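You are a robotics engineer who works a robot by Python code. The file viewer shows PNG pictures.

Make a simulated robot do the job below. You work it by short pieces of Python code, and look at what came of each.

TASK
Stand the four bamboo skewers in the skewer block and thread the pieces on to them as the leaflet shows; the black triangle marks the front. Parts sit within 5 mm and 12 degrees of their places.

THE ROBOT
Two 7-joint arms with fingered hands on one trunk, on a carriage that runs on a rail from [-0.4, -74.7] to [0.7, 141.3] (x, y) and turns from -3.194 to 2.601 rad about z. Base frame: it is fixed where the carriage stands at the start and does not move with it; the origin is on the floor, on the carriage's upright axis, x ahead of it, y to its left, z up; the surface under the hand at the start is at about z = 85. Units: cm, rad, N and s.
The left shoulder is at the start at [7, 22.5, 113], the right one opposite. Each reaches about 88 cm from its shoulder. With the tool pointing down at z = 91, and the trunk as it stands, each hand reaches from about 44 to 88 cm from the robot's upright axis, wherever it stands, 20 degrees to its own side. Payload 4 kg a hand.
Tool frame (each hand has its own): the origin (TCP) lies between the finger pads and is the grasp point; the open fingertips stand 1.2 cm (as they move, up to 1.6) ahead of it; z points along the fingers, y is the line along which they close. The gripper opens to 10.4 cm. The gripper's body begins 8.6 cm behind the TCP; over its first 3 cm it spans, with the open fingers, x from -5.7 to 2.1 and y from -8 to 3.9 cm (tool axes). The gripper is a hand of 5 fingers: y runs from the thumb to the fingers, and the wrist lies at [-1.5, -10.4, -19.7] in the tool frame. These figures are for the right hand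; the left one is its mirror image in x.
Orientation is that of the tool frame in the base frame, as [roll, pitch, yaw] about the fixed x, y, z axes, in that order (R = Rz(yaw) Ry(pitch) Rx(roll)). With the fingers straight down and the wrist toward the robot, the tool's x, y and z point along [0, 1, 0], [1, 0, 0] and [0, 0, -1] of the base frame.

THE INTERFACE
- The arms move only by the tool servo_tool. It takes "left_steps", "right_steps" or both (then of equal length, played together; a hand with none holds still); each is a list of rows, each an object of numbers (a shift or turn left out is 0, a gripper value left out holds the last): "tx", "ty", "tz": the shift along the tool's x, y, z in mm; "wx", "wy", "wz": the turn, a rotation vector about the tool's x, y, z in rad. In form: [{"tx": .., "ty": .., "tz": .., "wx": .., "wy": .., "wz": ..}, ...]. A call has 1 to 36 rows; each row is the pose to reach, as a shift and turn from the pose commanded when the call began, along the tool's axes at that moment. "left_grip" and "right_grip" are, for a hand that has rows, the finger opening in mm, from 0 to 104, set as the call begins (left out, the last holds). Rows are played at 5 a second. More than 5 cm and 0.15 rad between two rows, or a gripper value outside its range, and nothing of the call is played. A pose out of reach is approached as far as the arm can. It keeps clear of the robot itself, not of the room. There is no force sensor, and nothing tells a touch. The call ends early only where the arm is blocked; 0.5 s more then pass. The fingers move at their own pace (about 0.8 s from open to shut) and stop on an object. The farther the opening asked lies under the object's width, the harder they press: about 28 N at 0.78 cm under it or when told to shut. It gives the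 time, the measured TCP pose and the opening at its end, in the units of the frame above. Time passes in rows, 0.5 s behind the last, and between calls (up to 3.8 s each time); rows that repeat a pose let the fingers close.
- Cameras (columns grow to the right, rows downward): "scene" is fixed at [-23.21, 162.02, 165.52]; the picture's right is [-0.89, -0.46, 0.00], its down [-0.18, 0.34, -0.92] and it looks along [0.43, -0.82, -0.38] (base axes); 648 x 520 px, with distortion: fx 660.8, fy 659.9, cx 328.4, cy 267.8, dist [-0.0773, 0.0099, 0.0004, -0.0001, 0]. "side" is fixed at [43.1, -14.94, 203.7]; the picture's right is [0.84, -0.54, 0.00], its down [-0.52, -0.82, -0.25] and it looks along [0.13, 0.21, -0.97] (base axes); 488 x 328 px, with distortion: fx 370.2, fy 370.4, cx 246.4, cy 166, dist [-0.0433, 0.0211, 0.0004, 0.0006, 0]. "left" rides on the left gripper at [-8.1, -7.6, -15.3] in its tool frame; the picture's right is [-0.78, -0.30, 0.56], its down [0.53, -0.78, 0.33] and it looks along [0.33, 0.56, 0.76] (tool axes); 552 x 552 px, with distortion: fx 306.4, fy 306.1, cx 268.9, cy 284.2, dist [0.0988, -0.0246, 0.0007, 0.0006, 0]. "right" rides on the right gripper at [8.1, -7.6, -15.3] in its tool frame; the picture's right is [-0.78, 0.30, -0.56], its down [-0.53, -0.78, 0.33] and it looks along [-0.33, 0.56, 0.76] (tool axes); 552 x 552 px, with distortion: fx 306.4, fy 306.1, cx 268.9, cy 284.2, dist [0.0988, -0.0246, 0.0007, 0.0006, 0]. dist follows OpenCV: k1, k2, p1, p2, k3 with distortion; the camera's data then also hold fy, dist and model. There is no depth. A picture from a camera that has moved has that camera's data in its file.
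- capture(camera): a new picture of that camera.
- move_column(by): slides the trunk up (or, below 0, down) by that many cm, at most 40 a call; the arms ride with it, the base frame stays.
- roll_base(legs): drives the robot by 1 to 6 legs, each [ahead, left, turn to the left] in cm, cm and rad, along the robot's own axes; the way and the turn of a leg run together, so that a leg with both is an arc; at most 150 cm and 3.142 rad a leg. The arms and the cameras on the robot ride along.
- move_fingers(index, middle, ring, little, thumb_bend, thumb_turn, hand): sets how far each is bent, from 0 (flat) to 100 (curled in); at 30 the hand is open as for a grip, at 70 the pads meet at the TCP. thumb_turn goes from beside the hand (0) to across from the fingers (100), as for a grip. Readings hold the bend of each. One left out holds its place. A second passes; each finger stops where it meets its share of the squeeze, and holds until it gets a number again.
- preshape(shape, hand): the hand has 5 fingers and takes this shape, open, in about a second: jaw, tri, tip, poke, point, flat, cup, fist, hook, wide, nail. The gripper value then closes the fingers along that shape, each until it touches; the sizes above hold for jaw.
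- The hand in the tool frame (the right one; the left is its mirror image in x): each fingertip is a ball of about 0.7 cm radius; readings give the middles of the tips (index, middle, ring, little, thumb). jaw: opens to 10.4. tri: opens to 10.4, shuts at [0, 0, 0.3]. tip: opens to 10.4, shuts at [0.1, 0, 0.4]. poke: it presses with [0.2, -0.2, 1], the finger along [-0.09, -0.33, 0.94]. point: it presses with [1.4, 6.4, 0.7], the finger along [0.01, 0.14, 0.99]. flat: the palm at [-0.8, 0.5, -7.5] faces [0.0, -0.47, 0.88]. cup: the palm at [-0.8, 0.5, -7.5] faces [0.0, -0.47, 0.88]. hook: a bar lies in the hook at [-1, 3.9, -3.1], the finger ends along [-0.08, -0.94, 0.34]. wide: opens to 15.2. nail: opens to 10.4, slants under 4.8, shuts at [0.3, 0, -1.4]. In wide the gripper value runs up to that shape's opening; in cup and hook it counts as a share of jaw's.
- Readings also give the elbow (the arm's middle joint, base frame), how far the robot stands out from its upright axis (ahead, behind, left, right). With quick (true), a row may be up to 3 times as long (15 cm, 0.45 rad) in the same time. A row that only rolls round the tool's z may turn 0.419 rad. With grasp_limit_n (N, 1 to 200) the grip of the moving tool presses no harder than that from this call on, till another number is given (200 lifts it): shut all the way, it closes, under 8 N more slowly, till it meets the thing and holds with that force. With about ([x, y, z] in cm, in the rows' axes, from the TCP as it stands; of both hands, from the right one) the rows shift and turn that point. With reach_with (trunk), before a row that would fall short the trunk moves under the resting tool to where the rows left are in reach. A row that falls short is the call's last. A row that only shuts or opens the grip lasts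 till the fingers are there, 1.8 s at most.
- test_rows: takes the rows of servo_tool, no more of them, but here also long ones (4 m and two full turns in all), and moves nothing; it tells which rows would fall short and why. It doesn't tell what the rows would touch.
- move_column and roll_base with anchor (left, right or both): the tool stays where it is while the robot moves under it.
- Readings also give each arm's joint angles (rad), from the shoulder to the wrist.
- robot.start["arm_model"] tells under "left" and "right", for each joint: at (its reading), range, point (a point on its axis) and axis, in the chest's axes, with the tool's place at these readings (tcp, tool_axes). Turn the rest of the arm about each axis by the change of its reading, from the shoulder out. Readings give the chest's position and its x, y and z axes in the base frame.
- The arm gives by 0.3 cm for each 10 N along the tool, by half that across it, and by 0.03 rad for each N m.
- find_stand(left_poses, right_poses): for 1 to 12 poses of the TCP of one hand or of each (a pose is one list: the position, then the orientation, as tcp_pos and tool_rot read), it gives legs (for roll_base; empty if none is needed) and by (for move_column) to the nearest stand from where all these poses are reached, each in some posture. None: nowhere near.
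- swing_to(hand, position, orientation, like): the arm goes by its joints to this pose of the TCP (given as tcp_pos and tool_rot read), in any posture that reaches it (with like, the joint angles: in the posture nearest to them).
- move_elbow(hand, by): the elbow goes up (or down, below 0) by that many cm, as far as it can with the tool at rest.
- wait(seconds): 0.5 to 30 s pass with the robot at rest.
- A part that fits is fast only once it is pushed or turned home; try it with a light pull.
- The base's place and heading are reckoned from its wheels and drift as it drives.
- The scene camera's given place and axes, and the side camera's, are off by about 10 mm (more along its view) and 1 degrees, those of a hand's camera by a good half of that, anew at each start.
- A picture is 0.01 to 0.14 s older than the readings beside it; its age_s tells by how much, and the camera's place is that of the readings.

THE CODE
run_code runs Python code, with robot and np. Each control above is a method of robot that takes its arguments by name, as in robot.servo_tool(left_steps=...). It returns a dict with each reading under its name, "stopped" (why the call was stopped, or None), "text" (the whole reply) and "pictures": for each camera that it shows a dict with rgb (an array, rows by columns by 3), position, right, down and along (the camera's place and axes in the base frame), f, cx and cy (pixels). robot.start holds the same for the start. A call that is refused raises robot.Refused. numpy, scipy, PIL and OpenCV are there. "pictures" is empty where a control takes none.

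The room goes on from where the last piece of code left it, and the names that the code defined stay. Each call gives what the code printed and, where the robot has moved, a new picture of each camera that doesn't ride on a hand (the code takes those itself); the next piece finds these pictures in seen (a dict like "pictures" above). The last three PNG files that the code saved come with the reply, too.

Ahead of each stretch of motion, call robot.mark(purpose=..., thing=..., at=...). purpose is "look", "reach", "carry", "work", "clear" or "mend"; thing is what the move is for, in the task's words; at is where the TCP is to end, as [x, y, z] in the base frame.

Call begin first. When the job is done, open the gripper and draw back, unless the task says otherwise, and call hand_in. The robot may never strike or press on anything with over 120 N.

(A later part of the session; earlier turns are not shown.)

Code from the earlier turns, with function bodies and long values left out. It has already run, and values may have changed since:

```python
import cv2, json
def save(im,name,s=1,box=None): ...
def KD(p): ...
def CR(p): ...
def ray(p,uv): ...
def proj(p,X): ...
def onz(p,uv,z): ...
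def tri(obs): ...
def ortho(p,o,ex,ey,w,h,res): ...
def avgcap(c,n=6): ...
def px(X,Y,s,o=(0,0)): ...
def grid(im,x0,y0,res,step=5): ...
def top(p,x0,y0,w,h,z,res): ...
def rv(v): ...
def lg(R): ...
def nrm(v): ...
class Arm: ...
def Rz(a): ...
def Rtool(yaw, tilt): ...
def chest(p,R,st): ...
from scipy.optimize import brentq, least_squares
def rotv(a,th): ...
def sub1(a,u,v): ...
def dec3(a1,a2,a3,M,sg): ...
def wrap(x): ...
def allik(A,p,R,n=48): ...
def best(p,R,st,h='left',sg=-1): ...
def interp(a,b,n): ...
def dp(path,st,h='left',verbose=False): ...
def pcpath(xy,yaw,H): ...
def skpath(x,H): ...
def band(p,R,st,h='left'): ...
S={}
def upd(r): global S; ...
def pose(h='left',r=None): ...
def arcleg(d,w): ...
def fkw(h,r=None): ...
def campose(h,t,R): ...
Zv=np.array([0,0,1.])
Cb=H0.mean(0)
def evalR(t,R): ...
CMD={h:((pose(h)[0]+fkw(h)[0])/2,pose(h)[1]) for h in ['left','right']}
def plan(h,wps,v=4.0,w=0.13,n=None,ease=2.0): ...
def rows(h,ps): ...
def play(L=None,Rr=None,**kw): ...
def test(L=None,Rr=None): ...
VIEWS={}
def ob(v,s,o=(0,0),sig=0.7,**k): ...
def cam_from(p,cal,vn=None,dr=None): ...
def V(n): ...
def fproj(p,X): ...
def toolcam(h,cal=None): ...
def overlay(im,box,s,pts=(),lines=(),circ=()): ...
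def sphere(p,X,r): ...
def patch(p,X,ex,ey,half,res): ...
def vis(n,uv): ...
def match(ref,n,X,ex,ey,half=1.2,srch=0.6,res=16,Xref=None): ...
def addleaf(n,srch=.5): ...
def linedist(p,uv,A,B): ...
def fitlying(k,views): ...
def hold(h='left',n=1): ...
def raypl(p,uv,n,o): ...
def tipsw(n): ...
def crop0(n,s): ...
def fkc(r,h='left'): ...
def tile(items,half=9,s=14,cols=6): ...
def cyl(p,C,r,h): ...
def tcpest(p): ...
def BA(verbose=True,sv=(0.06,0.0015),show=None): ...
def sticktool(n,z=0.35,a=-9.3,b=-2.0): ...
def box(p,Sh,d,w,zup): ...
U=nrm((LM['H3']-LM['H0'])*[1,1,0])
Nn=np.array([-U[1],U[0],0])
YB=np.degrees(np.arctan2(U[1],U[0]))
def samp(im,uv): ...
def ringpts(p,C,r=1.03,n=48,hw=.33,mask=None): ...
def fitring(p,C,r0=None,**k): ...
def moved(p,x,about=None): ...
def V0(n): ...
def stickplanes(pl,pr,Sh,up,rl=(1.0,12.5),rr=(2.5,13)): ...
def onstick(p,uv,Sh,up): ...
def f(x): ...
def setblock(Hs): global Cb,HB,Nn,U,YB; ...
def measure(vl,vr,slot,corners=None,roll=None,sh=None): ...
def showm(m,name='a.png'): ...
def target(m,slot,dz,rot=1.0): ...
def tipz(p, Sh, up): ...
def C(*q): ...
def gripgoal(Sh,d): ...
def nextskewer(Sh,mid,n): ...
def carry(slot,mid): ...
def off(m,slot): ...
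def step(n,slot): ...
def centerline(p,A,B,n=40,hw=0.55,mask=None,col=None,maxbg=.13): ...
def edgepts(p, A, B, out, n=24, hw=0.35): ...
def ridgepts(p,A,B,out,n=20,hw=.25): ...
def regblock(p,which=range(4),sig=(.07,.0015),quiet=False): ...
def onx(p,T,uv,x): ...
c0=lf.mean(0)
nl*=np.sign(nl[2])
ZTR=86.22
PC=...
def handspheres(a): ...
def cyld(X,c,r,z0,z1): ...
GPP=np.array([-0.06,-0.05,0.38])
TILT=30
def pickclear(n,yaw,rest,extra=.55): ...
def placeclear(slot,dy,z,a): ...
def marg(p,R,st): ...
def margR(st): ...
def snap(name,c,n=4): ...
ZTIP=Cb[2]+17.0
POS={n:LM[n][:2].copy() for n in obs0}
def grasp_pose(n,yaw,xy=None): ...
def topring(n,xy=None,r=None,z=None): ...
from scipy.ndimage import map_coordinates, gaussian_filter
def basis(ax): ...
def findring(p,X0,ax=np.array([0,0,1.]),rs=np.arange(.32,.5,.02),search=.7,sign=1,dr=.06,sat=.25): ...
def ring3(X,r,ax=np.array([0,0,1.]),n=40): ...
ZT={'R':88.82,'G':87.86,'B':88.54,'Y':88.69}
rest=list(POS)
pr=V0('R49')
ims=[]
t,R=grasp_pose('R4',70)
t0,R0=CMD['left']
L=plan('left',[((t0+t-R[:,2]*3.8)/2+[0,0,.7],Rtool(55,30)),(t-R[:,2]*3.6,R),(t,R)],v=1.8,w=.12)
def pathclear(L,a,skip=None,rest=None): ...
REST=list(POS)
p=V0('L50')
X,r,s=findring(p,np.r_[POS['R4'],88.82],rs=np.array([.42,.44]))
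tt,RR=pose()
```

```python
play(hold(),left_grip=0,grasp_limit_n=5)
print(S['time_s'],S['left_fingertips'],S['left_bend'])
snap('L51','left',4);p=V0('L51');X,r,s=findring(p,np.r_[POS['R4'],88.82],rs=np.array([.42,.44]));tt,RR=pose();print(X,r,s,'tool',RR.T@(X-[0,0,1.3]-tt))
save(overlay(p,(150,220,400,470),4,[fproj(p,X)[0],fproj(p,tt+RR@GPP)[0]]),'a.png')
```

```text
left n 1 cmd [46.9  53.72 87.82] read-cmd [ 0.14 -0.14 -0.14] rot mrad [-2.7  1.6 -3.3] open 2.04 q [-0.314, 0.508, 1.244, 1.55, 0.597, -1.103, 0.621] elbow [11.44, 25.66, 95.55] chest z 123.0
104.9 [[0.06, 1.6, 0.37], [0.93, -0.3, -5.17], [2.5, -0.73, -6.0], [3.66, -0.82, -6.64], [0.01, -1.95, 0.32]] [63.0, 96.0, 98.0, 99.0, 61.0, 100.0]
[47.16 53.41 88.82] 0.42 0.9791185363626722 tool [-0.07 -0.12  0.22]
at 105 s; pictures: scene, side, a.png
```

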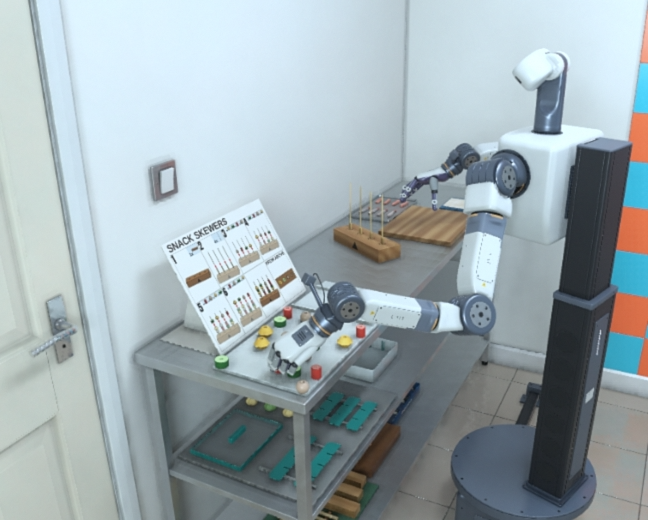

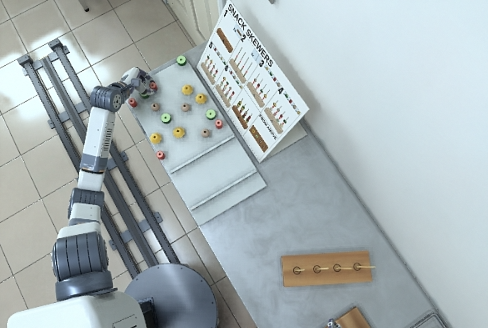

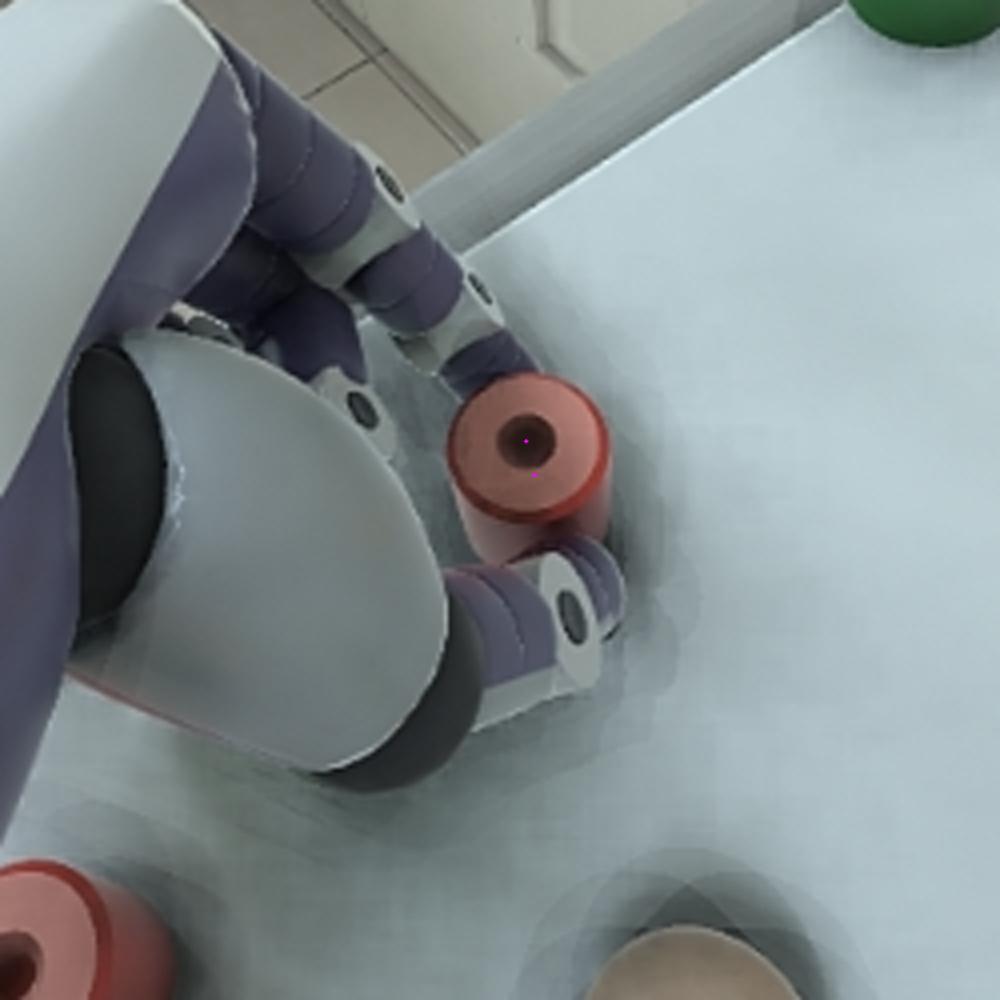

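```python
UPT=np.array([-.5,0,-np.sqrt(.75)])
tc=toolcam('left')
def tview(name):
    q=dict(toolcam('left'));q['rgb']=VIEWS[name]['rgb'];return q
def inhand(name,k):
    q=tview(name);X0=GPP+UPT*(ZT[k]-ZTR-PC[k]['gz']);X,r,s=findring(q,X0,UPT,rs=np.array([.42,.44]),search=.8);return X,s
print(inhand('L51','R'))
t,R=CMD['left']
robot.mark(purpose='carry',thing='red piece',at=[float(x) for x in np.r_[HB[2][:2],93.4]])
play(plan('left',[(t+[0,0,3.5],R)],v=1.2))
print(S['time_s'],S['left_fingertips'],S['left_bend'])
snap('L52','left',4);q=tview('L52');X,s=inhand('L52','R');print(X,s)
save(overlay(q,(200,260,360,420),6,[fproj(q,X)[0]],[fproj(q,ring3(X-UPT*.12,1.2,UPT)),fproj(q,ring3(X-UPT*2.48,1.2,UPT))]),'a.png')
```

```text
(array([-0.65, -0.13, -0.78]), np.float64(0.9789734527596949))
left n 5 cmd [46.9  53.72 91.32] read-cmd [ 0.01 -0.09 -0.01] rot mrad [-2.7  1.6 -3.3] open 2.03 q [-0.326, 0.545, 1.276, 1.604, 0.606, -1.187, 0.651] elbow [11.25, 26.74, 96.25] chest z 123.0
106.2 [[0.06, 1.6, 0.37], [0.78, -0.35, -5.68], [2.56, -0.56, -6.41], [3.73, -0.6, -6.85], [0.02, -1.92, 0.23]] [62.0, 100.0, 100.0, 100.0, 61.0, 100.0]
[-0.64 -0.09 -0.79] 0.9904780520839414
at 106 s; pictures: scene, side, a.png
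```

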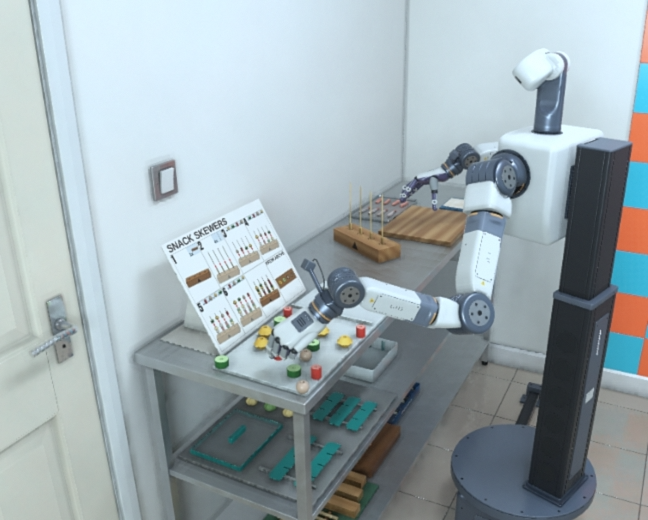

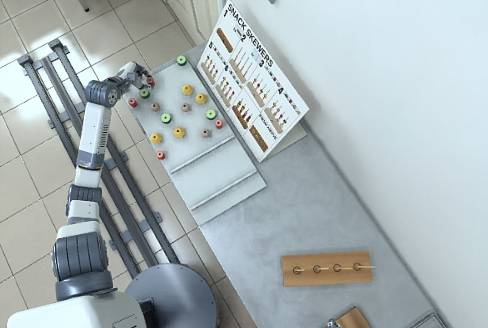

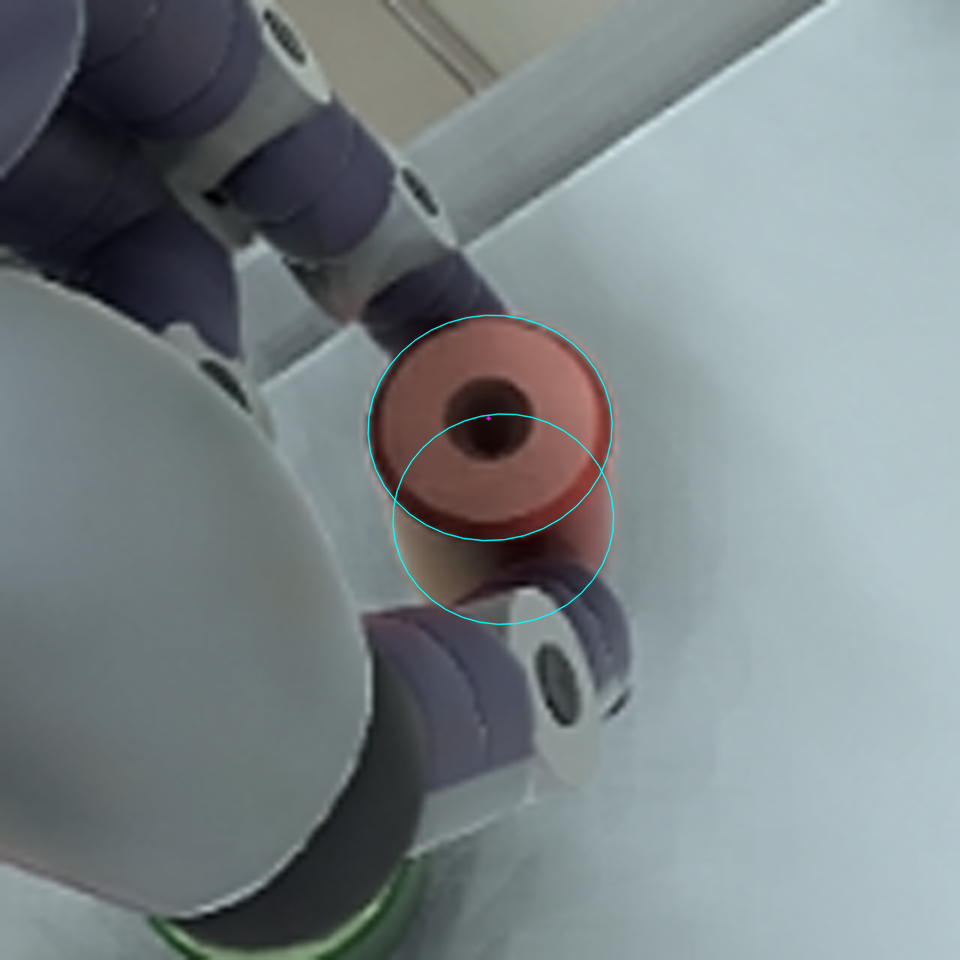

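```python
REST.remove('R4')
def hoverpose(k,slot,dy=0,off=2.5,gap=1.0,tip=None):
    R=Rtool(YB+dy,TILT);c=np.r_[(HB[slot] if tip is None else tip)[:2],ZTIP+gap+PC[k]['gz']]+Nn*off
    return c-R@GPP,R
def yawof(R): return np.degrees(np.arctan2(R[1,1],R[0,1]))
def carry(k,slot,dy=0,lift=0,v=4.0):
    t0,R0=CMD['left'];y0=yawof(R0);te,Re=hoverpose(k,slot,dy);y1=YB+dy
    w=[]
    if lift: w.append((t0+[0,-.15,lift],R0))
    b=np.r_[60,8,106.];a=t0+(b-t0)*[.45,.3,0];a[2]=99.5;c=te+Nn*9+[-1.5,0,.3]
    w+=[(a,Rtool(y0+(y1-y0)*.22,TILT)),(b,Rtool(y0+(y1-y0)*.62,TILT)),(c,Rtool(y0+(y1-y0)*.95,TILT)),(te,Re)]
    return plan('left',w,v=v,ease=3)
L=carry('R',2);print(len(L),pathclear(L,1.8))
for t,R in L: print(t.round(1),round(yawof(R)),end='; ')
r=test(L)
```

```text
25 [3.7, 4.7, 6.2, 7.6, 9.0, 9.0, 9.0, 9.0, 9.0, 9.0, 9.0, 9.0, 9.0, 9.0, 9.0, 9.0, 8.3, 7.9, 9.0, 9.0, 9.0, 8.7, 5.6, 3.7, 2.9]
[47.3 53.  91.9] 69; [48.1 51.4 93.1] 66; [49.4 48.7 94.9] 62; [50.7 45.6 96.9] 57; [52.  42.3 98.6] 52; [53.1 38.9 99.9] 47; [ 54.1  35.4 100.9] 42; [ 55.   31.7 101.8] 37; [ 55.8  27.9 102.6] 32; [ 56.5  24.1 103.4] 28; [ 57.3  20.2 104.1] 23; [ 58.   16.3 104.7] 19; [ 58.9  12.5 105.3] 14; [ 59.8   8.7 105.9] 9; [ 61.    4.9 106.5] 5; [ 62.4   1.2 107.2] 0; [ 64.1  -2.5 107.9] -5; [ 65.7  -6.2 108.5] -10; [ 67.2  -9.9 109. ] -15; [ 68.3 -13.6 109.4] -19; [ 69.  -17.3 109.6] -22; [ 68.9 -21.  109.7] -25; [ 67.7 -24.1 109.6] -27; [ 66.7 -26.1 109.4] -29; [ 66.2 -27.  109.4] -29; every row is in reach
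left fingertips at the last pose, as now bent (base frame): [[67.5, -28.1, 109.2], [67.6, -23.9, 114.1], [68.3, -22.2, 113.8], [68.9, -21.0, 113.7], [64.4, -26.3, 109.3]]
at 106 s; pictures: scene, side
```

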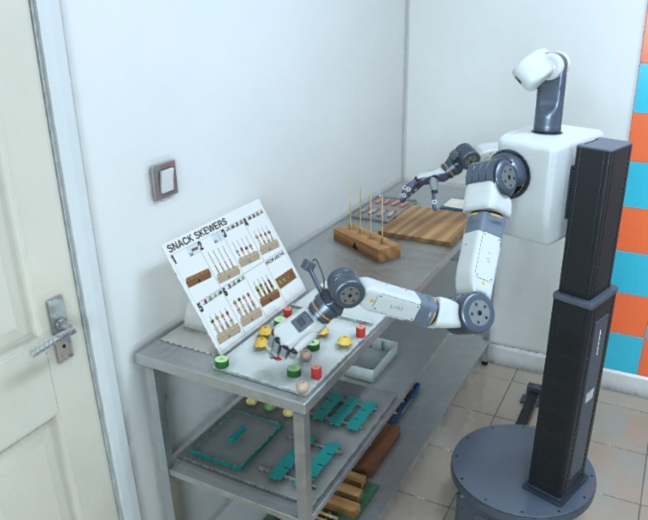

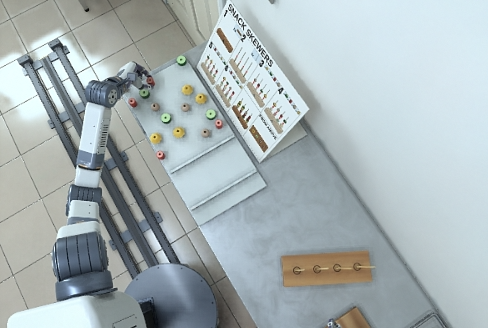

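```python
def carry(k,slot,dy=0,lift=0,v=4.0,tip=None):
    t0,R0=CMD['left'];y0=yawof(R0);te,Re=hoverpose(k,slot,dy,tip=tip);y1=YB+dy
    w=[]
    if lift: w.append((t0+[0,-.15,lift],R0))
    b=np.r_[59.5,8,106.];a=t0+(b-t0)*[.45,.3,0];a[2]=99.5;c=te+[(b[0]-te[0])*.15,9,.3]
    w+=[(a,Rtool(y0+(y1-y0)*.22,TILT)),(b,Rtool(y0+(y1-y0)*.62,TILT)),(c,Rtool(y0+(y1-y0)*.93,TILT)),(te,Re)]
    return plan('left',w,v=v,ease=3)
L=carry('R',2);print(len(L),min(pathclear(L,1.8)))
play(L)
snap('L53','left',4);snap('R53','right',4)
X,s=inhand('L53','R');print(X,s,S['left_fingertips'])
pl=V0('L53');pr=V0('R53');tt,RR=pl['T']
tips=[np.r_[h[:2],ZTIP] for h in HB];Xw=tt+RR@X
save(overlay(pl,(0,0,552,552),2,[fproj(pl,x)[0] for x in tips+list(HB)]),'a.png')
save(overlay(pr,(150,20,350,200),5,[fproj(pr,x)[0] for x in tips],[fproj(pr,ring3(Xw-Zv*.12,1.2)),fproj(pr,ring3(Xw-Zv*2.48,1.2))]),'b.png')
```

```text
25 2.9
left n 25 cmd [ 66.23 -27.04 109.38] read-cmd [-0.12  0.07  0.32] rot mrad [-3.6 -1.5 -5.1] open 1.99 q [1.023, 0.34, -0.492, 1.449, 0.958, -1.428, 0.565] elbow [44.29, 6.86, 107.54] chest z 122.94
[-0.67 -0.09 -0.77] 0.8664110914573857 [[0.06, 1.6, 0.37], [0.78, -0.35, -5.68], [2.56, -0.56, -6.41], [3.73, -0.6, -6.85], [0.02, -1.92, 0.23]]
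at 112 s; pictures: scene, side, a.png, b.png
```

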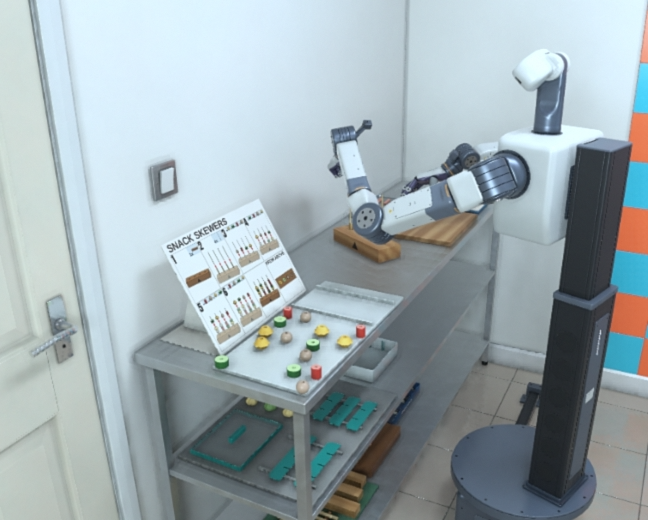

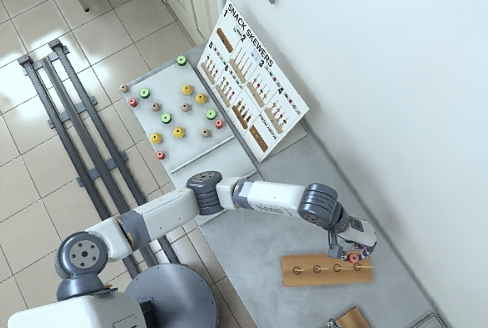

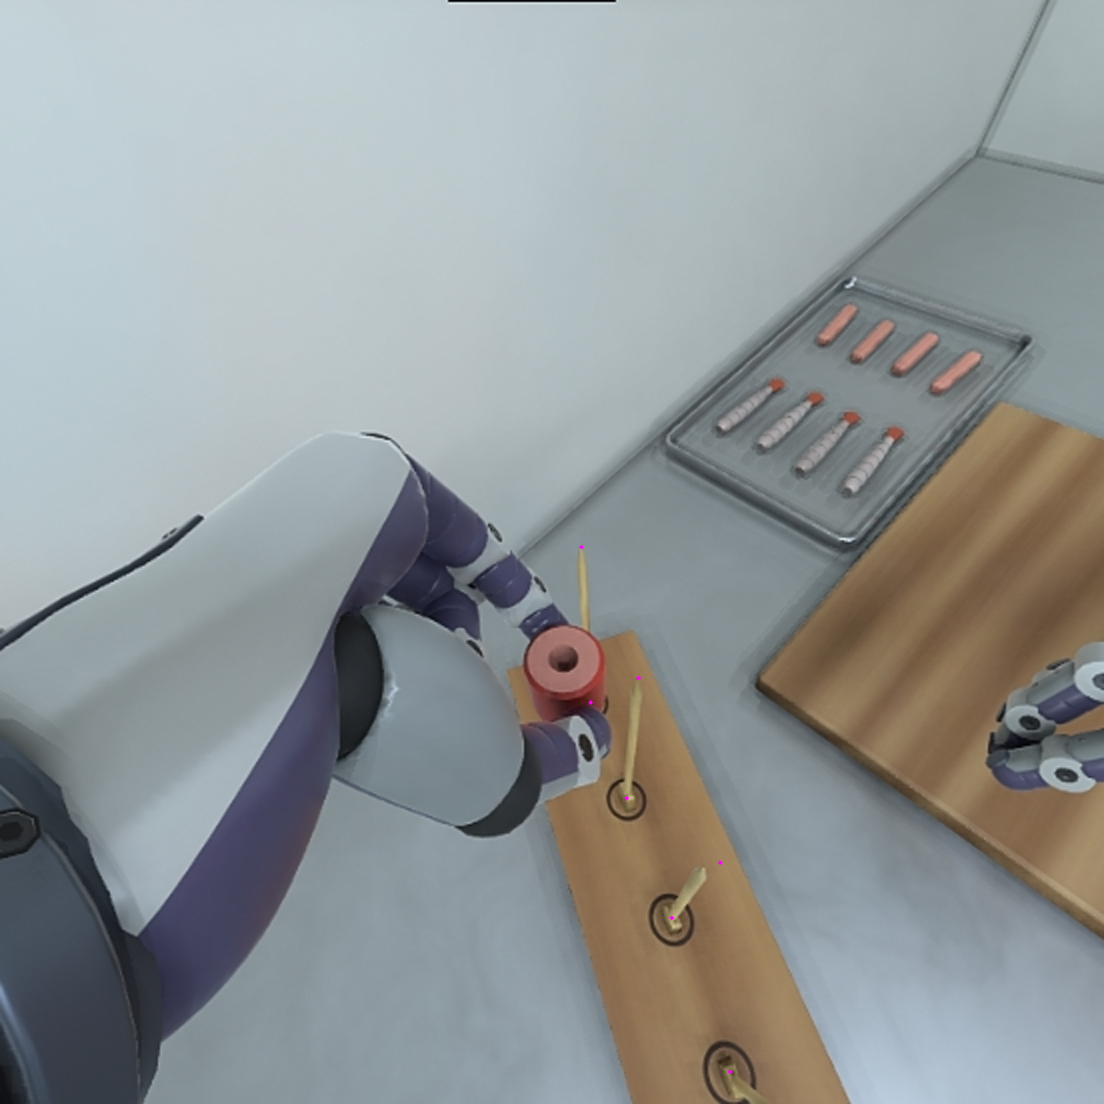

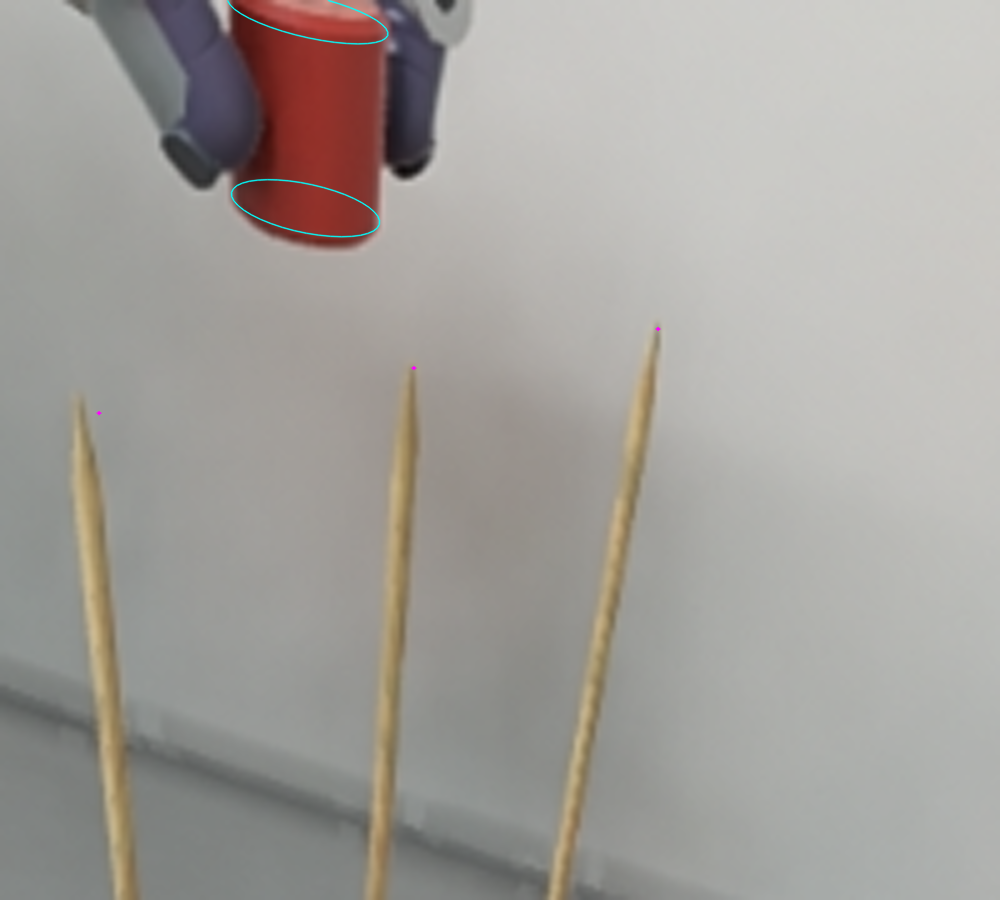

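```python
def model(k,yaw=0):
    a=np.linspace(0,2*np.pi,48,endpoint=False)
    if k=='R': pr_=[(1.07,1.3),(1.2,1.17)]
    if k=='G': pr_=[(1.48,.81),(1.6,.69)]
    if k=='B': pr_=[(1.4*np.cos(x),1.4*np.sin(x)) for x in np.linspace(0,np.arcsin(1.165/1.4),8)]
    if k=='Y': pr_=[(.95,1.22)]
    P=[np.c_[r*np.cos(a),r*np.sin(a),np.full(48,z*s)] for r,z in pr_ for s in (1,-1)]
    if k=='Y':
        b=np.radians(yaw+45*np.arange(8));P.append(np.c_[1.97*np.cos(b),1.97*np.sin(b),np.zeros(8)])
    return np.concatenate(P)
def pieceness(k,im):
    im=im.astype(np.float32);r,g,b=im[...,0],im[...,1],im[...,2];s=(r+g+b)/3+25
    return {'R':(r-(g+b)/2)/s,'G':(g-(r+b)/2)/s*1.6,'Y':((r+g)/2-b)/s,'B':(r-b)/s*2.6}[k]
def place_model(M,x): return M@rv([x[3],x[4],0]).T+x[:3]
def hullpts(p,W,step=2.0):
    uv=fproj(p,W);idx=cv2.convexHull(uv.astype(np.float32),returnPoints=False)[:,0];out=[];c=uv.mean(0);acc=0
    for i,j in zip(idx,np.roll(idx,-1)):
        d=uv[j]-uv[i];l=np.linalg.norm(d)
        if l<1e-6: continue
        n=np.array([d[1],-d[0]])/l;n*=np.sign(n@(uv[i]-c))
        while acc<l: out.append((i,j,acc/l,*n));acc+=step
        acc-=l
    return np.array(out),uv
def siledges(p,k,W,hw,bgmax=.16):
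    H,uv=hullpts(p,W);i,j,s,n=H[:,0].astype(int),H[:,1].astype(int),H[:,2:3],H[:,3:5];q=uv[i]*(1-s)+uv[j]*s
    g=np.arange(-hw,hw+.01,.25);G=q[:,None]+g[None,:,None]*n[:,None];rgb=samp(p['rgb'].astype(np.float32),G);y=pieceness(k,rgb);out=[]
    for m in range(len(q)):
        if G[m].min()<1 or G[m].max()>550: continue
        a,b=rgb[m,:4].mean(0),rgb[m,-4:].mean(0)
        if y[m,:4].mean()<.22 or y[m,-4:].mean()>bgmax or b.mean()<85 or b[2]-b[1]>12: continue
        # last place where the profile is the piece's, then the half way crossing of the colour near it
        w=np.where(y[m]>(y[m,:4].mean()+y[m,-4:].mean())/2)[0].max()
        if w<6 or w>len(g)-8: continue
        a,b=rgb[m,w-6],rgb[m,w+7];d=a-b
        if d@d<300: continue
        u=np.clip((rgb[m,w-6:w+8]-b)@d/(d@d),0,1);e=g[w-6]+(u.sum()-.5)*.25
        out.append((i[m],j[m],s[m,0],*n[m],*(q[m]+e*n[m])))
    return np.array(out).reshape(-1,7)
def fitpiece(k,pl,pr,c_init,yaw=0,useL=True,show=True,sig=.2):
    M=model(k,yaw);hh=PC[k]['h']/2;x=np.r_[c_init,0,0]
    Xh,r,sc=findring(pl,c_init+Zv*hh,rs=np.array([.42,.44]),search=.8);uh=fproj(pl,Xh)[0];x[:2]=Xh[:2];x0=x.copy()
    for it,hw in enumerate((6,4.5,4)):
        W=place_model(M,x);E=[(p,siledges(p,k,W,hw)) for p in ([pl] if useL else [])+([pr] if pr is not None else [])];E=[(p,e) for p,e in E if len(e)>4]
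        def f(z):
            W=place_model(M,z);o=[(fproj(pl,place_model(np.array([[0,0,hh]]),z))[0]-uh)/.25,(z[:3]-x0[:3])/[.5,.5,sig],z[3:5]/.06,z[5:]/.3]
            for m,(p,e) in enumerate(E):
                uv=fproj(p,W);q=uv[e[:,0].astype(int)]*(1-e[:,2:3])+uv[e[:,1].astype(int)]*e[:,2:3];o.append((((e[:,5:7]-q)*e[:,3:5]).sum(1)-z[5+m])/.7)
            return np.concatenate(o)
        r=least_squares(f,np.r_[x[:5],0,0],loss='soft_l1');x=r.x
    ax=rv([x[3],x[4],0])@Zv
    print(' piece',x[:3],'lean U,N deg',np.degrees([ax@U,ax@Nn]).round(1),'edges',[len(e) for p,e in E],'grow',x[5:],'rms px',(r.fun[9:].std()*.7).round(2),'hole',round(sc,2))
    return x[:3],ax,E,place_model(M,x)
def skewer(slot,pl,pr,z0=None,quiet=False):
    z0=z0 or Cb[2]+3;Sh=np.r_[HB[slot][:2],Cb[2]-1.5];up=Zv.copy();info=[];planes=[]
    for p in (pl,pr):
        if p is None: continue
        tp=TIP[slot].copy();n=None
        for hw in (.9,.6):
            d=(tp-Sh)/(tp[2]-Sh[2]);c=centerline(p,Sh+d*(z0-Sh[2]),Sh+d*(ZTIP-.9-Sh[2]),hw=hw,maxbg=.75)
            if len(c)<5: break
            e=nrm(np.cross(np.cross(tp-Sh,tp-p['position']),Zv));e=np.cross(e,Zv)
            def f(x): return np.r_[linedist(p,c[:,:2],Sh+e*x[1],tp+e*x[0])/.25,x[1]/.05]
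            r=least_squares(f,[0,0],loss='cauchy');tp=tp+e*r.x[0];n=nrm(np.cross(Sh+e*r.x[1]-p['position'],tp-p['position']))
        if n is not None: planes.append((n,n@p['position']));info.append((len(c),round(float(np.median(np.abs(r.fun))*.25),2),round(float(r.x[1]),2)))
    A=np.array([n[:2]/np.linalg.norm(n[:2]) for n,d in planes]+[[.05,0],[0,.05]]);b=np.array([(d-n[2]*ZTIP)/np.linalg.norm(n[:2]) for n,d in planes]+list(.05*TIP[slot][:2]))
    tp=np.r_[np.linalg.lstsq(A,b,rcond=None)[0],ZTIP]
    if not quiet: print(' tip',slot,tp,'off U,N',np.array([(tp-HB[slot])@U,(tp-HB[slot])@Nn]),info)
    return tp
TIP=[np.r_[h[:2],ZTIP] for h in HB]
pl=regblock(V0('L53'));pr=regblock(V0('R53'))
for i in (1,2,3): TIP[i]=skewer(i,pl,pr)
tt,RR=V0('L53')['T']
c,ax,E,W=fitpiece('R',pl,pr,CMD['left'][0]+CMD['left'][1]@GPP)
def showfit(pl,pr,c,W,E,slot,name='a.png'):
    ims=[]
    for p,hf in ((pl,60),(pr,50)):
        u=fproj(p,(c+TIP[slot])/2)[0].round();H,uv=hullpts(p,W);hl=uv[np.r_[H[:,0],H[:1,0]].astype(int)]
        pts=[q for pp,e in E if pp is p for q in e[::2,5:7]]
        ims.append(overlay(p,(u[0]-hf,u[1]-hf,u[0]+hf,u[1]+hf),300//hf,pts+[fproj(p,TIP[slot])[0]],[hl]))
    save(np.hstack(ims),name)
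showfit(pl,pr,c,W,E,2);print(CMD['left'][0]+CMD['left'][1]@GPP)
```

```text
reg {0: 32, 1: 45, 2: 51, 3: 11} [22] [ 0.02 -0.06 -0.02 -0.4  -0.22  2.18 -0.01] rms 0.008
 reg {0: 37, 1: 48, 2: 48, 3: 47} [] [ 0.01 -0.07 -0.06 -1.15  0.01  0.97 -0.01] rms 0.01
 tip 1 [ 59.5  -26.29 106.78] off U,N [-0.18  0.14] [(7, 0.41, 0.15), (36, 0.03, 0.03)]
 tip 2 [ 65.5  -29.18 106.78] off U,N [0.45 0.52] [(17, 0.09, -0.29), (36, 0.04, -0.0)]
 tip 3 [ 70.16 -32.33 106.78] off U,N [0.03 0.02] [(23, 0.08, 0.03), (39, 0.04, 0.01)]
 piece [ 66.06 -27.   109.23] lean U,N deg [-1.6 -6.5] edges [17, 40] grow [0.43 0.34] rms px 0.89 hole 0.86
[ 66.07 -27.22 109.08]
at 112 s; pictures: a.png
```

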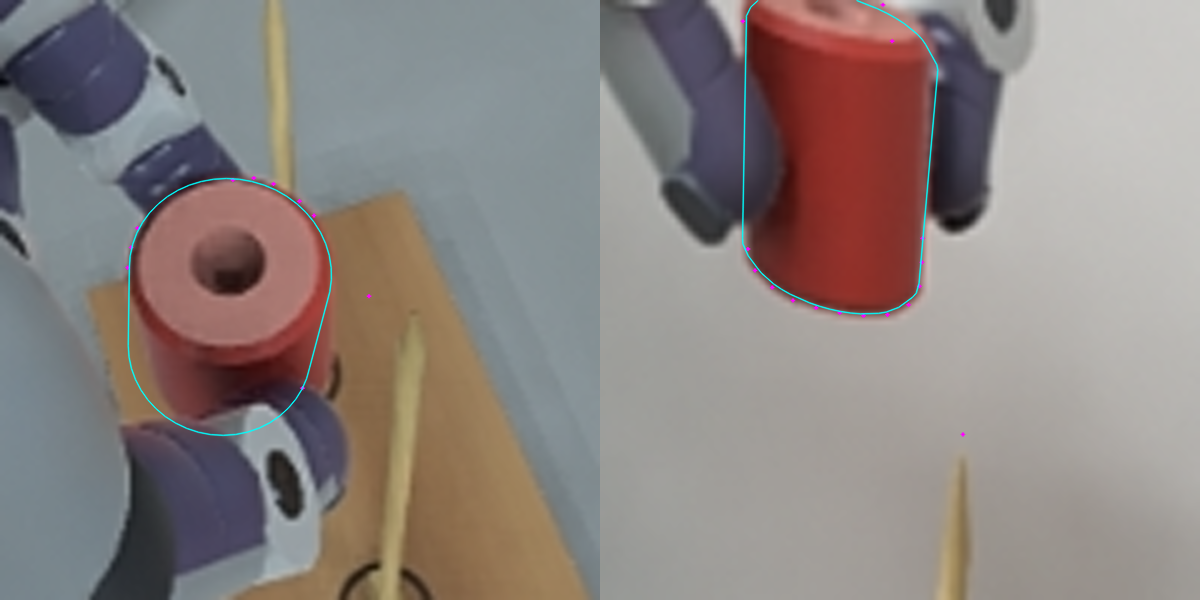

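```python
def bamboo(im): return (im[...,1]-.47*im[...,0]-.53*im[...,2])/(im.mean(2)+30)*4
def skewer(slot,pl,pr,z0=None,quiet=False):
    z0=z0 or Cb[2]+3;Sh=np.r_[HB[slot][:2],Cb[2]-1.5];info=[];planes=[];PTS.clear()
    for p in (pl,pr):
        if p is None: continue
        tp=TIP[slot].copy();n=None
        for hw in (1.0,.6):
            d=(tp-Sh)/(tp[2]-Sh[2]);c=centerline(p,Sh+d*(z0-Sh[2]),Sh+d*(ZTIP-.8-Sh[2]),hw=hw,maxbg=.2,col=bamboo if p is pl else None)
            if len(c)<5: break
            e=nrm(np.cross(np.cross(tp-Sh,tp-p['position']),Zv));e=np.cross(e,Zv)
            def f(x): return np.r_[linedist(p,c[:,:2],Sh+e*x[1],tp+e*x[0])/.25,x[1]/.02]
            r=least_squares(f,[np.median(c[:,3])*0,0],loss='soft_l1');r=least_squares(f,r.x,loss='cauchy');tp=tp+e*r.x[0];n=nrm(np.cross(Sh+e*r.x[1]-p['position'],tp-p['position']))
        if n is not None: planes.append((n,n@p['position']));info.append((len(c),round(float(np.median(np.abs(r.fun))*.25),2),round(float(r.x[1]),2)));PTS.append((p,c[:,:2]))
    A=np.array([n[:2]/np.linalg.norm(n[:2]) for n,d in planes]+[[.05,0],[0,.05]]);b=np.array([(d-n[2]*ZTIP)/np.linalg.norm(n[:2]) for n,d in planes]+list(.05*TIP[slot][:2]))
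    tp=np.r_[np.linalg.lstsq(A,b,rcond=None)[0],ZTIP]
    if not quiet: print(' tip',slot,tp,'off U,N',np.array([(tp-HB[slot])@U,(tp-HB[slot])@Nn]),info,'cond',np.linalg.svd(A)[1].round(2))
    return tp
PTS=[]
def fitpiece(k,pl,pr,c_init,yaw=0,useL=False,sig=.15,st=.025):
    M=model(k,yaw);hh=PC[k]['h']/2;x=np.r_[c_init,0,0]
    Xh,r,sc=findring(pl,c_init+Zv*hh,rs=np.array([.42,.44]),search=.8,sat=.12);uh=fproj(pl,Xh)[0];x[:2]=Xh[:2];x0=x.copy()
    for it,hw in enumerate((6,4.5,4)):
        W=place_model(M,x);E=[(p,siledges(p,k,W,hw)) for p in ([pl] if useL else [])+([pr] if pr is not None else [])]
        if k in 'RG': E=[(p,e[e[:,4]>-.45]) for p,e in E]
        E=[(p,e) for p,e in E if len(e)>4]
        def f(z):
            W=place_model(M,z);o=[(fproj(pl,place_model(np.array([[0,0,hh]]),z))[0]-uh)/.25,(z[:3]-x0[:3])/[.5,.5,sig],z[3:5]/st,(z[5:]-.3)/.2]
            for m,(p,e) in enumerate(E):
                uv=fproj(p,W);q=uv[e[:,0].astype(int)]*(1-e[:,2:3])+uv[e[:,1].astype(int)]*e[:,2:3];o.append((((e[:,5:7]-q)*e[:,3:5]).sum(1)-z[5+m])/1.0)
            return np.concatenate(o)
        r=least_squares(f,np.r_[x[:5],0,0],loss='soft_l1');x=r.x
    ax=rv([x[3],x[4],0])@Zv
    print(' piece',x[:3],'lean U,N deg',np.degrees([ax@U,ax@Nn]).round(1),'edges',[len(e) for p,e in E],'grow',x[5:],'rms px',(r.fun[9:].std()).round(2),'hole',round(sc,2),r.fun[:2].round(1))
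    return x[:3],ax,E,place_model(M,x)
TIP=[np.r_[h[:2],ZTIP] for h in HB]
for i in (1,3,2): TIP[i]=skewer(i,pl,pr)
c,ax,E,W=fitpiece('R',pl,pr,CMD['left'][0]+CMD['left'][1]@GPP)
def showfit(pl,pr,c,W,E,slot,name='a.png'):
    ims=[]
    for p,hf in ((pl,60),(pr,50)):
        u=fproj(p,(c+TIP[slot])/2)[0].round();H,uv=hullpts(p,W);hl=uv[np.r_[H[:,0],H[:1,0]].astype(int)]
        pts=[q for pp,e in E if pp is p for q in e[::2,5:7]]+[q for pp,e in PTS if pp is p for q in e[::3]]
        ims.append(overlay(p,(u[0]-hf,u[1]-hf,u[0]+hf,u[1]+hf),300//hf,pts+[fproj(p,TIP[slot])[0]],[hl]))
    save(np.hstack(ims),name)
showfit(pl,pr,c,W,E,2)
print(onz(pl,px(414,312,5,(240,278)),ZTIP))
```

```text
tip 1 [ 59.84 -26.09 106.78] off U,N [0.02 0.47] [(36, 0.05, -0.05), (34, 0.03, 0.02)] cond [1.22 0.72]
 tip 3 [ 70.16 -32.33 106.78] off U,N [0.03 0.01] [(33, 0.13, -0.07), (37, 0.04, 0.01)] cond [1.24 0.68]
 tip 2 [ 64.86 -29.41 106.78] off U,N [0. 0.] [(40, 0.08, -0.02), (34, 0.04, -0.0)] cond [1.11 0.87]
 piece [ 65.99 -27.04 109.2 ] lean U,N deg [ 1.2 -2.2] edges [25] grow [0.21 0.3 ] rms px 0.31 hole 0.96 [-0.1  0.4]
[[ 64.63 -29.54 106.78]]
at 112 s; pictures: a.png
```

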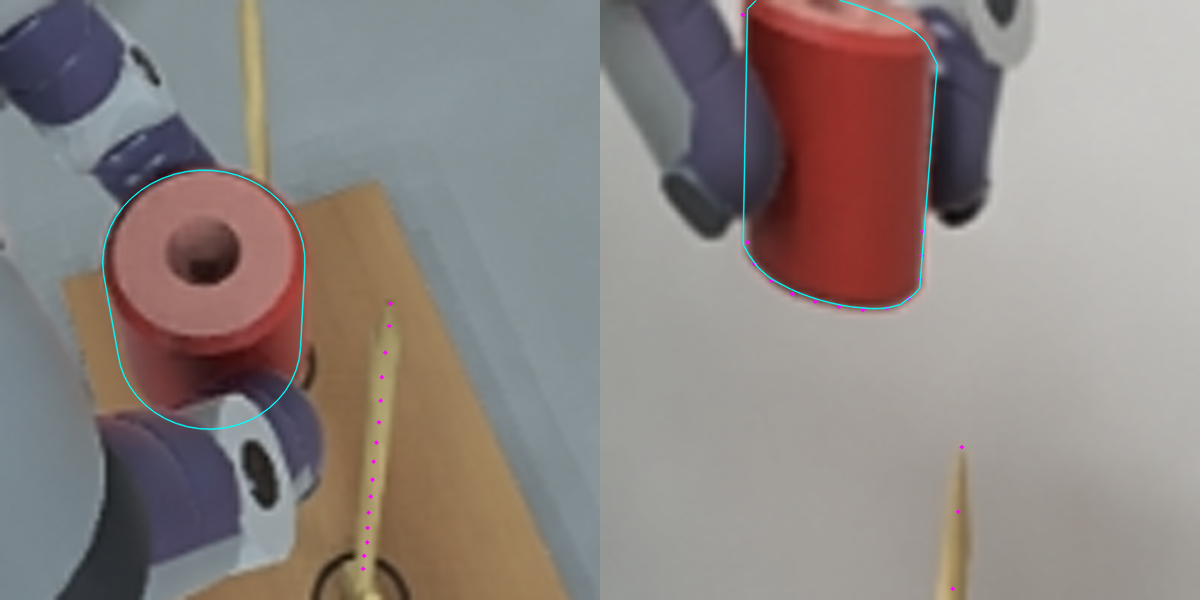

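```python
def onto(k,c,ax,slot,depth):
    t0,R=CMD['left'];bot=c-ax*PC[k]['h']/2;d=TIP[slot]-bot;gap=-d[2];dh=np.r_[d[:2],0]
    L=[(t0+dh*s+Zv*(-gap+z),R) for s,z in ((.25,gap),(.65,gap*.7+.25),(.93,gap*.3+.55),(1,.55),(1,.15))]
    n=int(np.ceil(depth/.6));L+=[(t0+dh+Zv*(-gap-z),R) for z in np.linspace(0,depth,n+1)[1:]]
    return L
L=onto('R',c,ax,2,1.6);print([t for t,R in L])
OFF=c-CMD['left'][0]
play(L)
snap('L54','left',4);snap('R54','right',4)
pl=regblock(V0('L54'));pr=regblock(V0('R54'))
c,ax,E,W=fitpiece('R',pl,pr,CMD['left'][0]+OFF);print(CMD['left'][0]+OFF,inhand('L54','R'));PTS.clear()
showfit(pl,pr,c,W,E,2)
```

```text
[array([ 65.95, -27.64, 109.38]), array([ 65.49, -28.62, 109.29]), array([ 65.18, -29.3 , 109.14]), array([ 65.1 , -29.47, 108.8 ]), array([ 65.1 , -29.47, 108.4 ]), array([ 65.1 , -29.47, 107.72]), array([ 65.1 , -29.47, 107.19]), array([ 65.1 , -29.47, 106.65])]
left n 8 cmd [ 65.1  -29.47 106.65] read-cmd [0.03 0.05 0.31] rot mrad [-3.6 -1.5 -5.1] open 1.99 q [0.977, 0.302, -0.527, 1.461, 0.906, -1.379, 0.592] elbow [43.37, 5.86, 106.15] chest z 122.94
 reg {0: 14, 1: 54, 2: 45} [19] [ 0.   -0.1  -0.01 -0.38  0.04  2.36 -0.01] rms 0.005
 reg {0: 38, 1: 48, 2: 47, 3: 46} [] [ 0.02 -0.07 -0.06 -1.04  0.03  0.89 -0.01] rms 0.009
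 piece [ 64.86 -29.5  106.5 ] lean U,N deg [ 1.2 -2. ] edges [21] grow [0.24 0.3 ] rms px 0.36 hole 0.96 [-0.1  0.3]
[ 64.86 -29.47 106.48] (array([-0.67, -0.09, -0.77]), np.float64(0.8646153501030343))
at 114 s; pictures: scene, side, a.png
```

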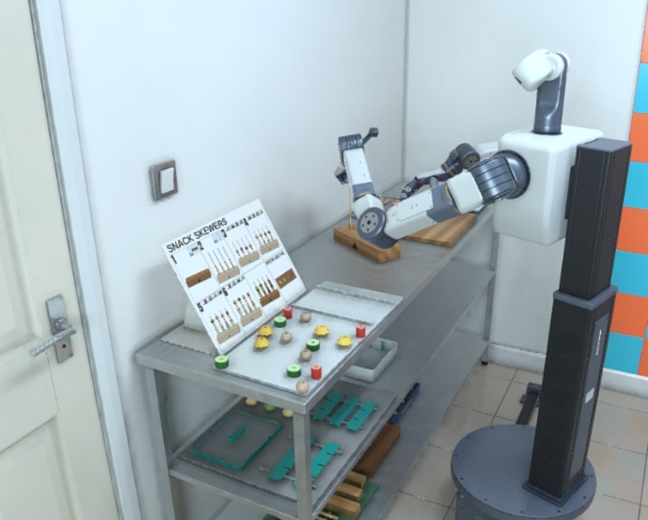

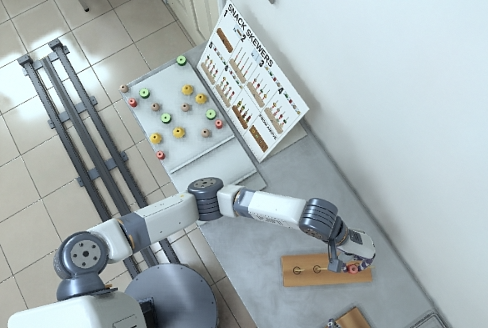

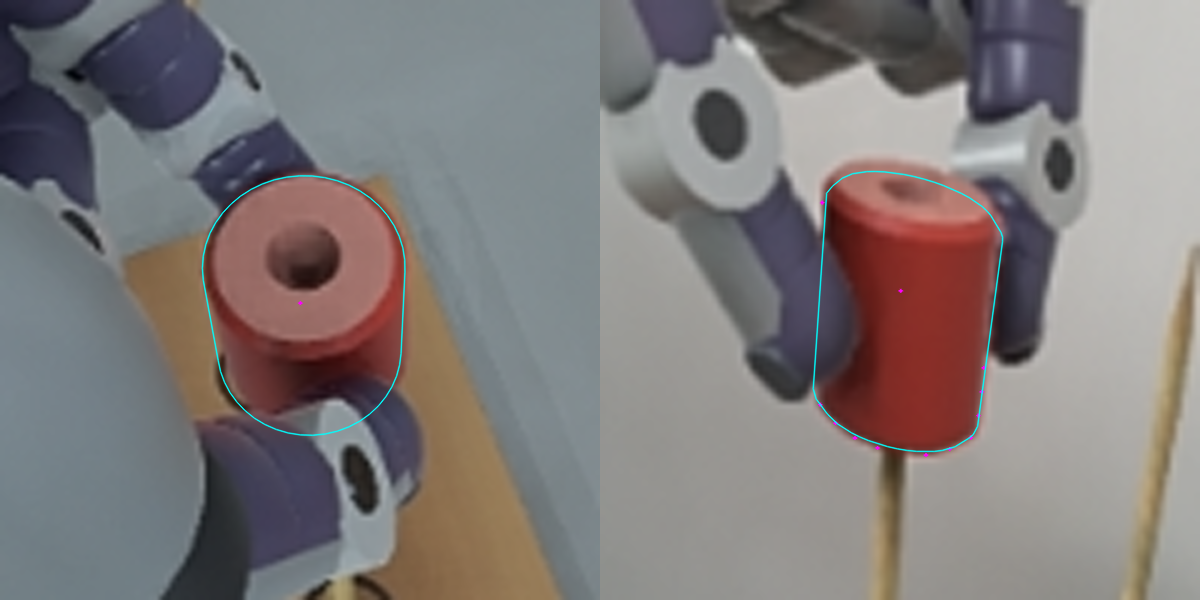

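```python
t,R=CMD['left']
play(plan('left',[(t+[0,.04,-3.0],R)],v=.9))
snap('L55','left',4);snap('R55','right',4)
pl=regblock(V0('L55'));pr=regblock(V0('R55'))
c,ax,E,W=fitpiece('R',pl,pr,CMD['left'][0]+OFF);print(CMD['left'][0]+OFF,inhand('L55','R'));PTS.clear()
showfit(pl,pr,c,W,E,2)
```

```text
left n 5 cmd [ 65.1  -29.43 103.65] read-cmd [-0.19  0.04  0.21] rot mrad [-3.6 -1.5 -3.1] open 1.99 q [0.922, 0.305, -0.534, 1.461, 0.888, -1.326, 0.572] elbow [42.18, 6.16, 104.55] chest z 122.94
 reg {1: 54, 2: 30, 3: 12} [21] [ 0.   -0.08 -0.03 -0.26 -0.02  1.94 -0.01] rms 0.004
 reg {0: 40, 1: 48, 2: 47, 3: 47} [] [ 0.02 -0.07 -0.06 -1.05  0.01  0.82 -0.01] rms 0.01
 piece [ 64.78 -29.56 103.4 ] lean U,N deg [ 2.2 -2.4] edges [21] grow [0.32 0.3 ] rms px 0.32 hole 0.85 [-0.1  0.6]
[ 64.86 -29.43 103.48] (array([-0.67, -0.06, -0.77]), np.float64(0.8123727179000255))
at 115 s; pictures: scene, side, a.png
```

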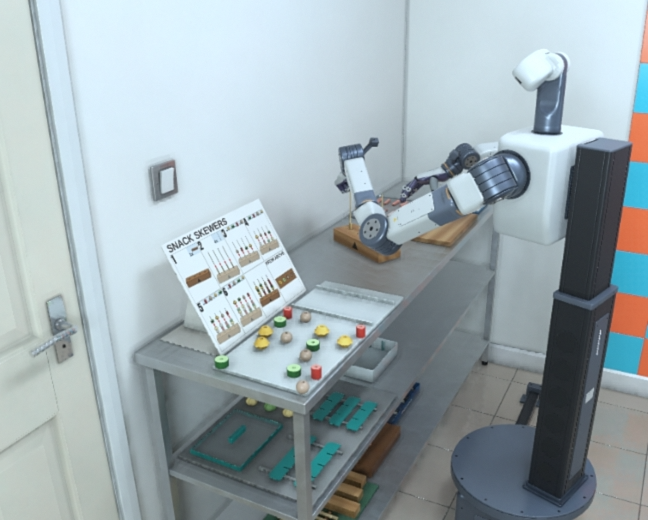

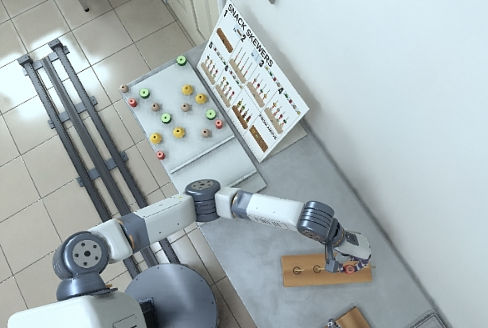

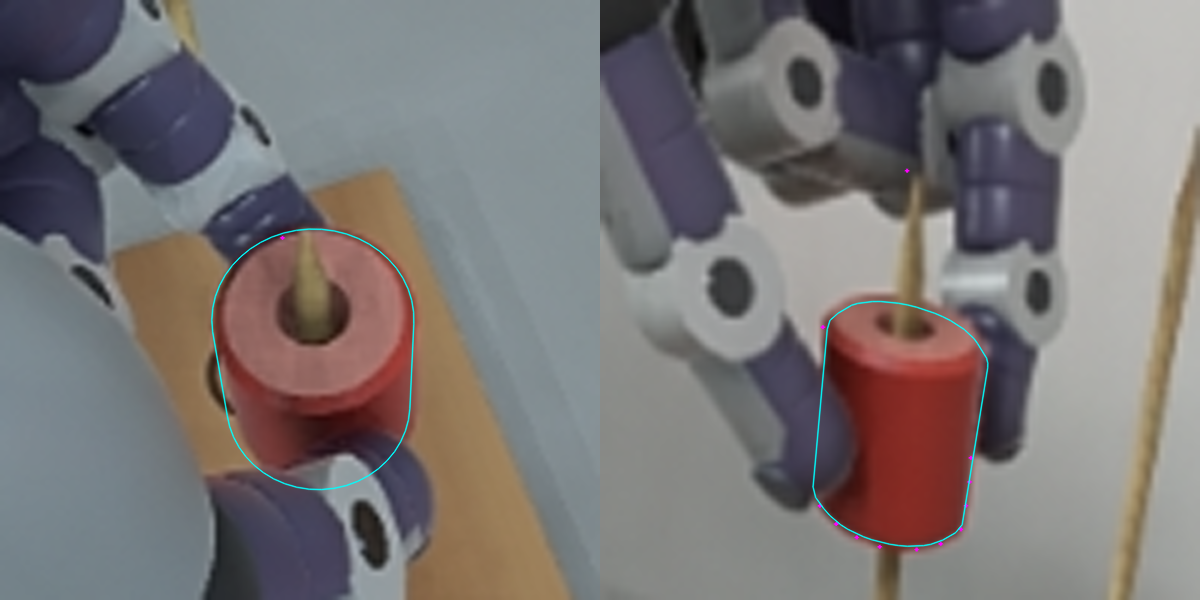

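```python
t,R=CMD['left']
print(placeclear(2,0,93.3,1.8),placeclear(2,0,93.3,2.4))
tgt=np.r_[HB[2][:2],Cb[2]+2+1.3+.25];d=tgt-c
L=plan('left',[(t+[d[0]*.7,d[1]*.7,d[2]*.3],R),(t+d,R)],v=1.8);print(len(L))
play(L)
snap('L56','left',4);snap('R56','right',4)
pl=regblock(V0('L56'));pr=regblock(V0('R56'))
c,ax,E,W=fitpiece('R',pl,pr,tgt);print(tgt,inhand('L56','R'));PTS.clear()
u=fproj(pr,c)[0].round();u2=fproj(pl,c)[0].round()
save(np.hstack([overlay(pl,(u2[0]-75,u2[1]-100,u2[0]+75,u2[1]+50),4),overlay(pr,(u[0]-37,u[1]-45,u[0]+38,u[1]+30),8)]),'a.png')
save(overlay(pr,(40,50,360,370),3),'b.png')
```

```text
[np.float64(2.2), np.float64(1.4), np.float64(2.2)] [np.float64(2.1), np.float64(1.6), np.float64(2.0)]
8
left n 8 cmd [ 65.17 -29.28  93.58] read-cmd [-0.14 -0.12  0.2 ] rot mrad [-4.5 -3.1 -5.1] open 2.04 q [0.77, 0.3, -0.555, 1.382, 0.855, -1.14, 0.463] elbow [39.07, 6.78, 100.51] chest z 122.94
 reg {1: 47} [20] [ 0.03 -0.03 -0.03  0.12  0.07  1.38 -0.  ] rms 0.005
 reg {0: 37, 1: 48, 2: 48, 3: 44} [] [ 0.02 -0.07 -0.06 -1.08 -0.06  0.96 -0.01] rms 0.009
numpy/_core/_methods.py:222: RuntimeWarning: Degrees of freedom <= 0 for slice
  ret = _var(a, axis=axis, dtype=dtype, out=out, ddof=ddof,
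numpy/_core/_methods.py:180: RuntimeWarning: invalid value encountered in divide
  arrmean = um.true_divide(arrmean, div, out=arrmean,
numpy/_core/_methods.py:214: RuntimeWarning: invalid value encountered in scalar divide
  ret = ret.dtype.type(ret / rcount)
 piece [ 64.77 -29.34  93.33] lean U,N deg [0. 0.] edges [] grow [0.3 0.3] rms px nan hole 0.86 [0. 0.]
[ 64.86 -29.41  93.33] (array([-0.64, -0.25, -0.79]), np.float64(0.8147530864546269))
at 117 s; pictures: scene, side, a.png, b.png
```

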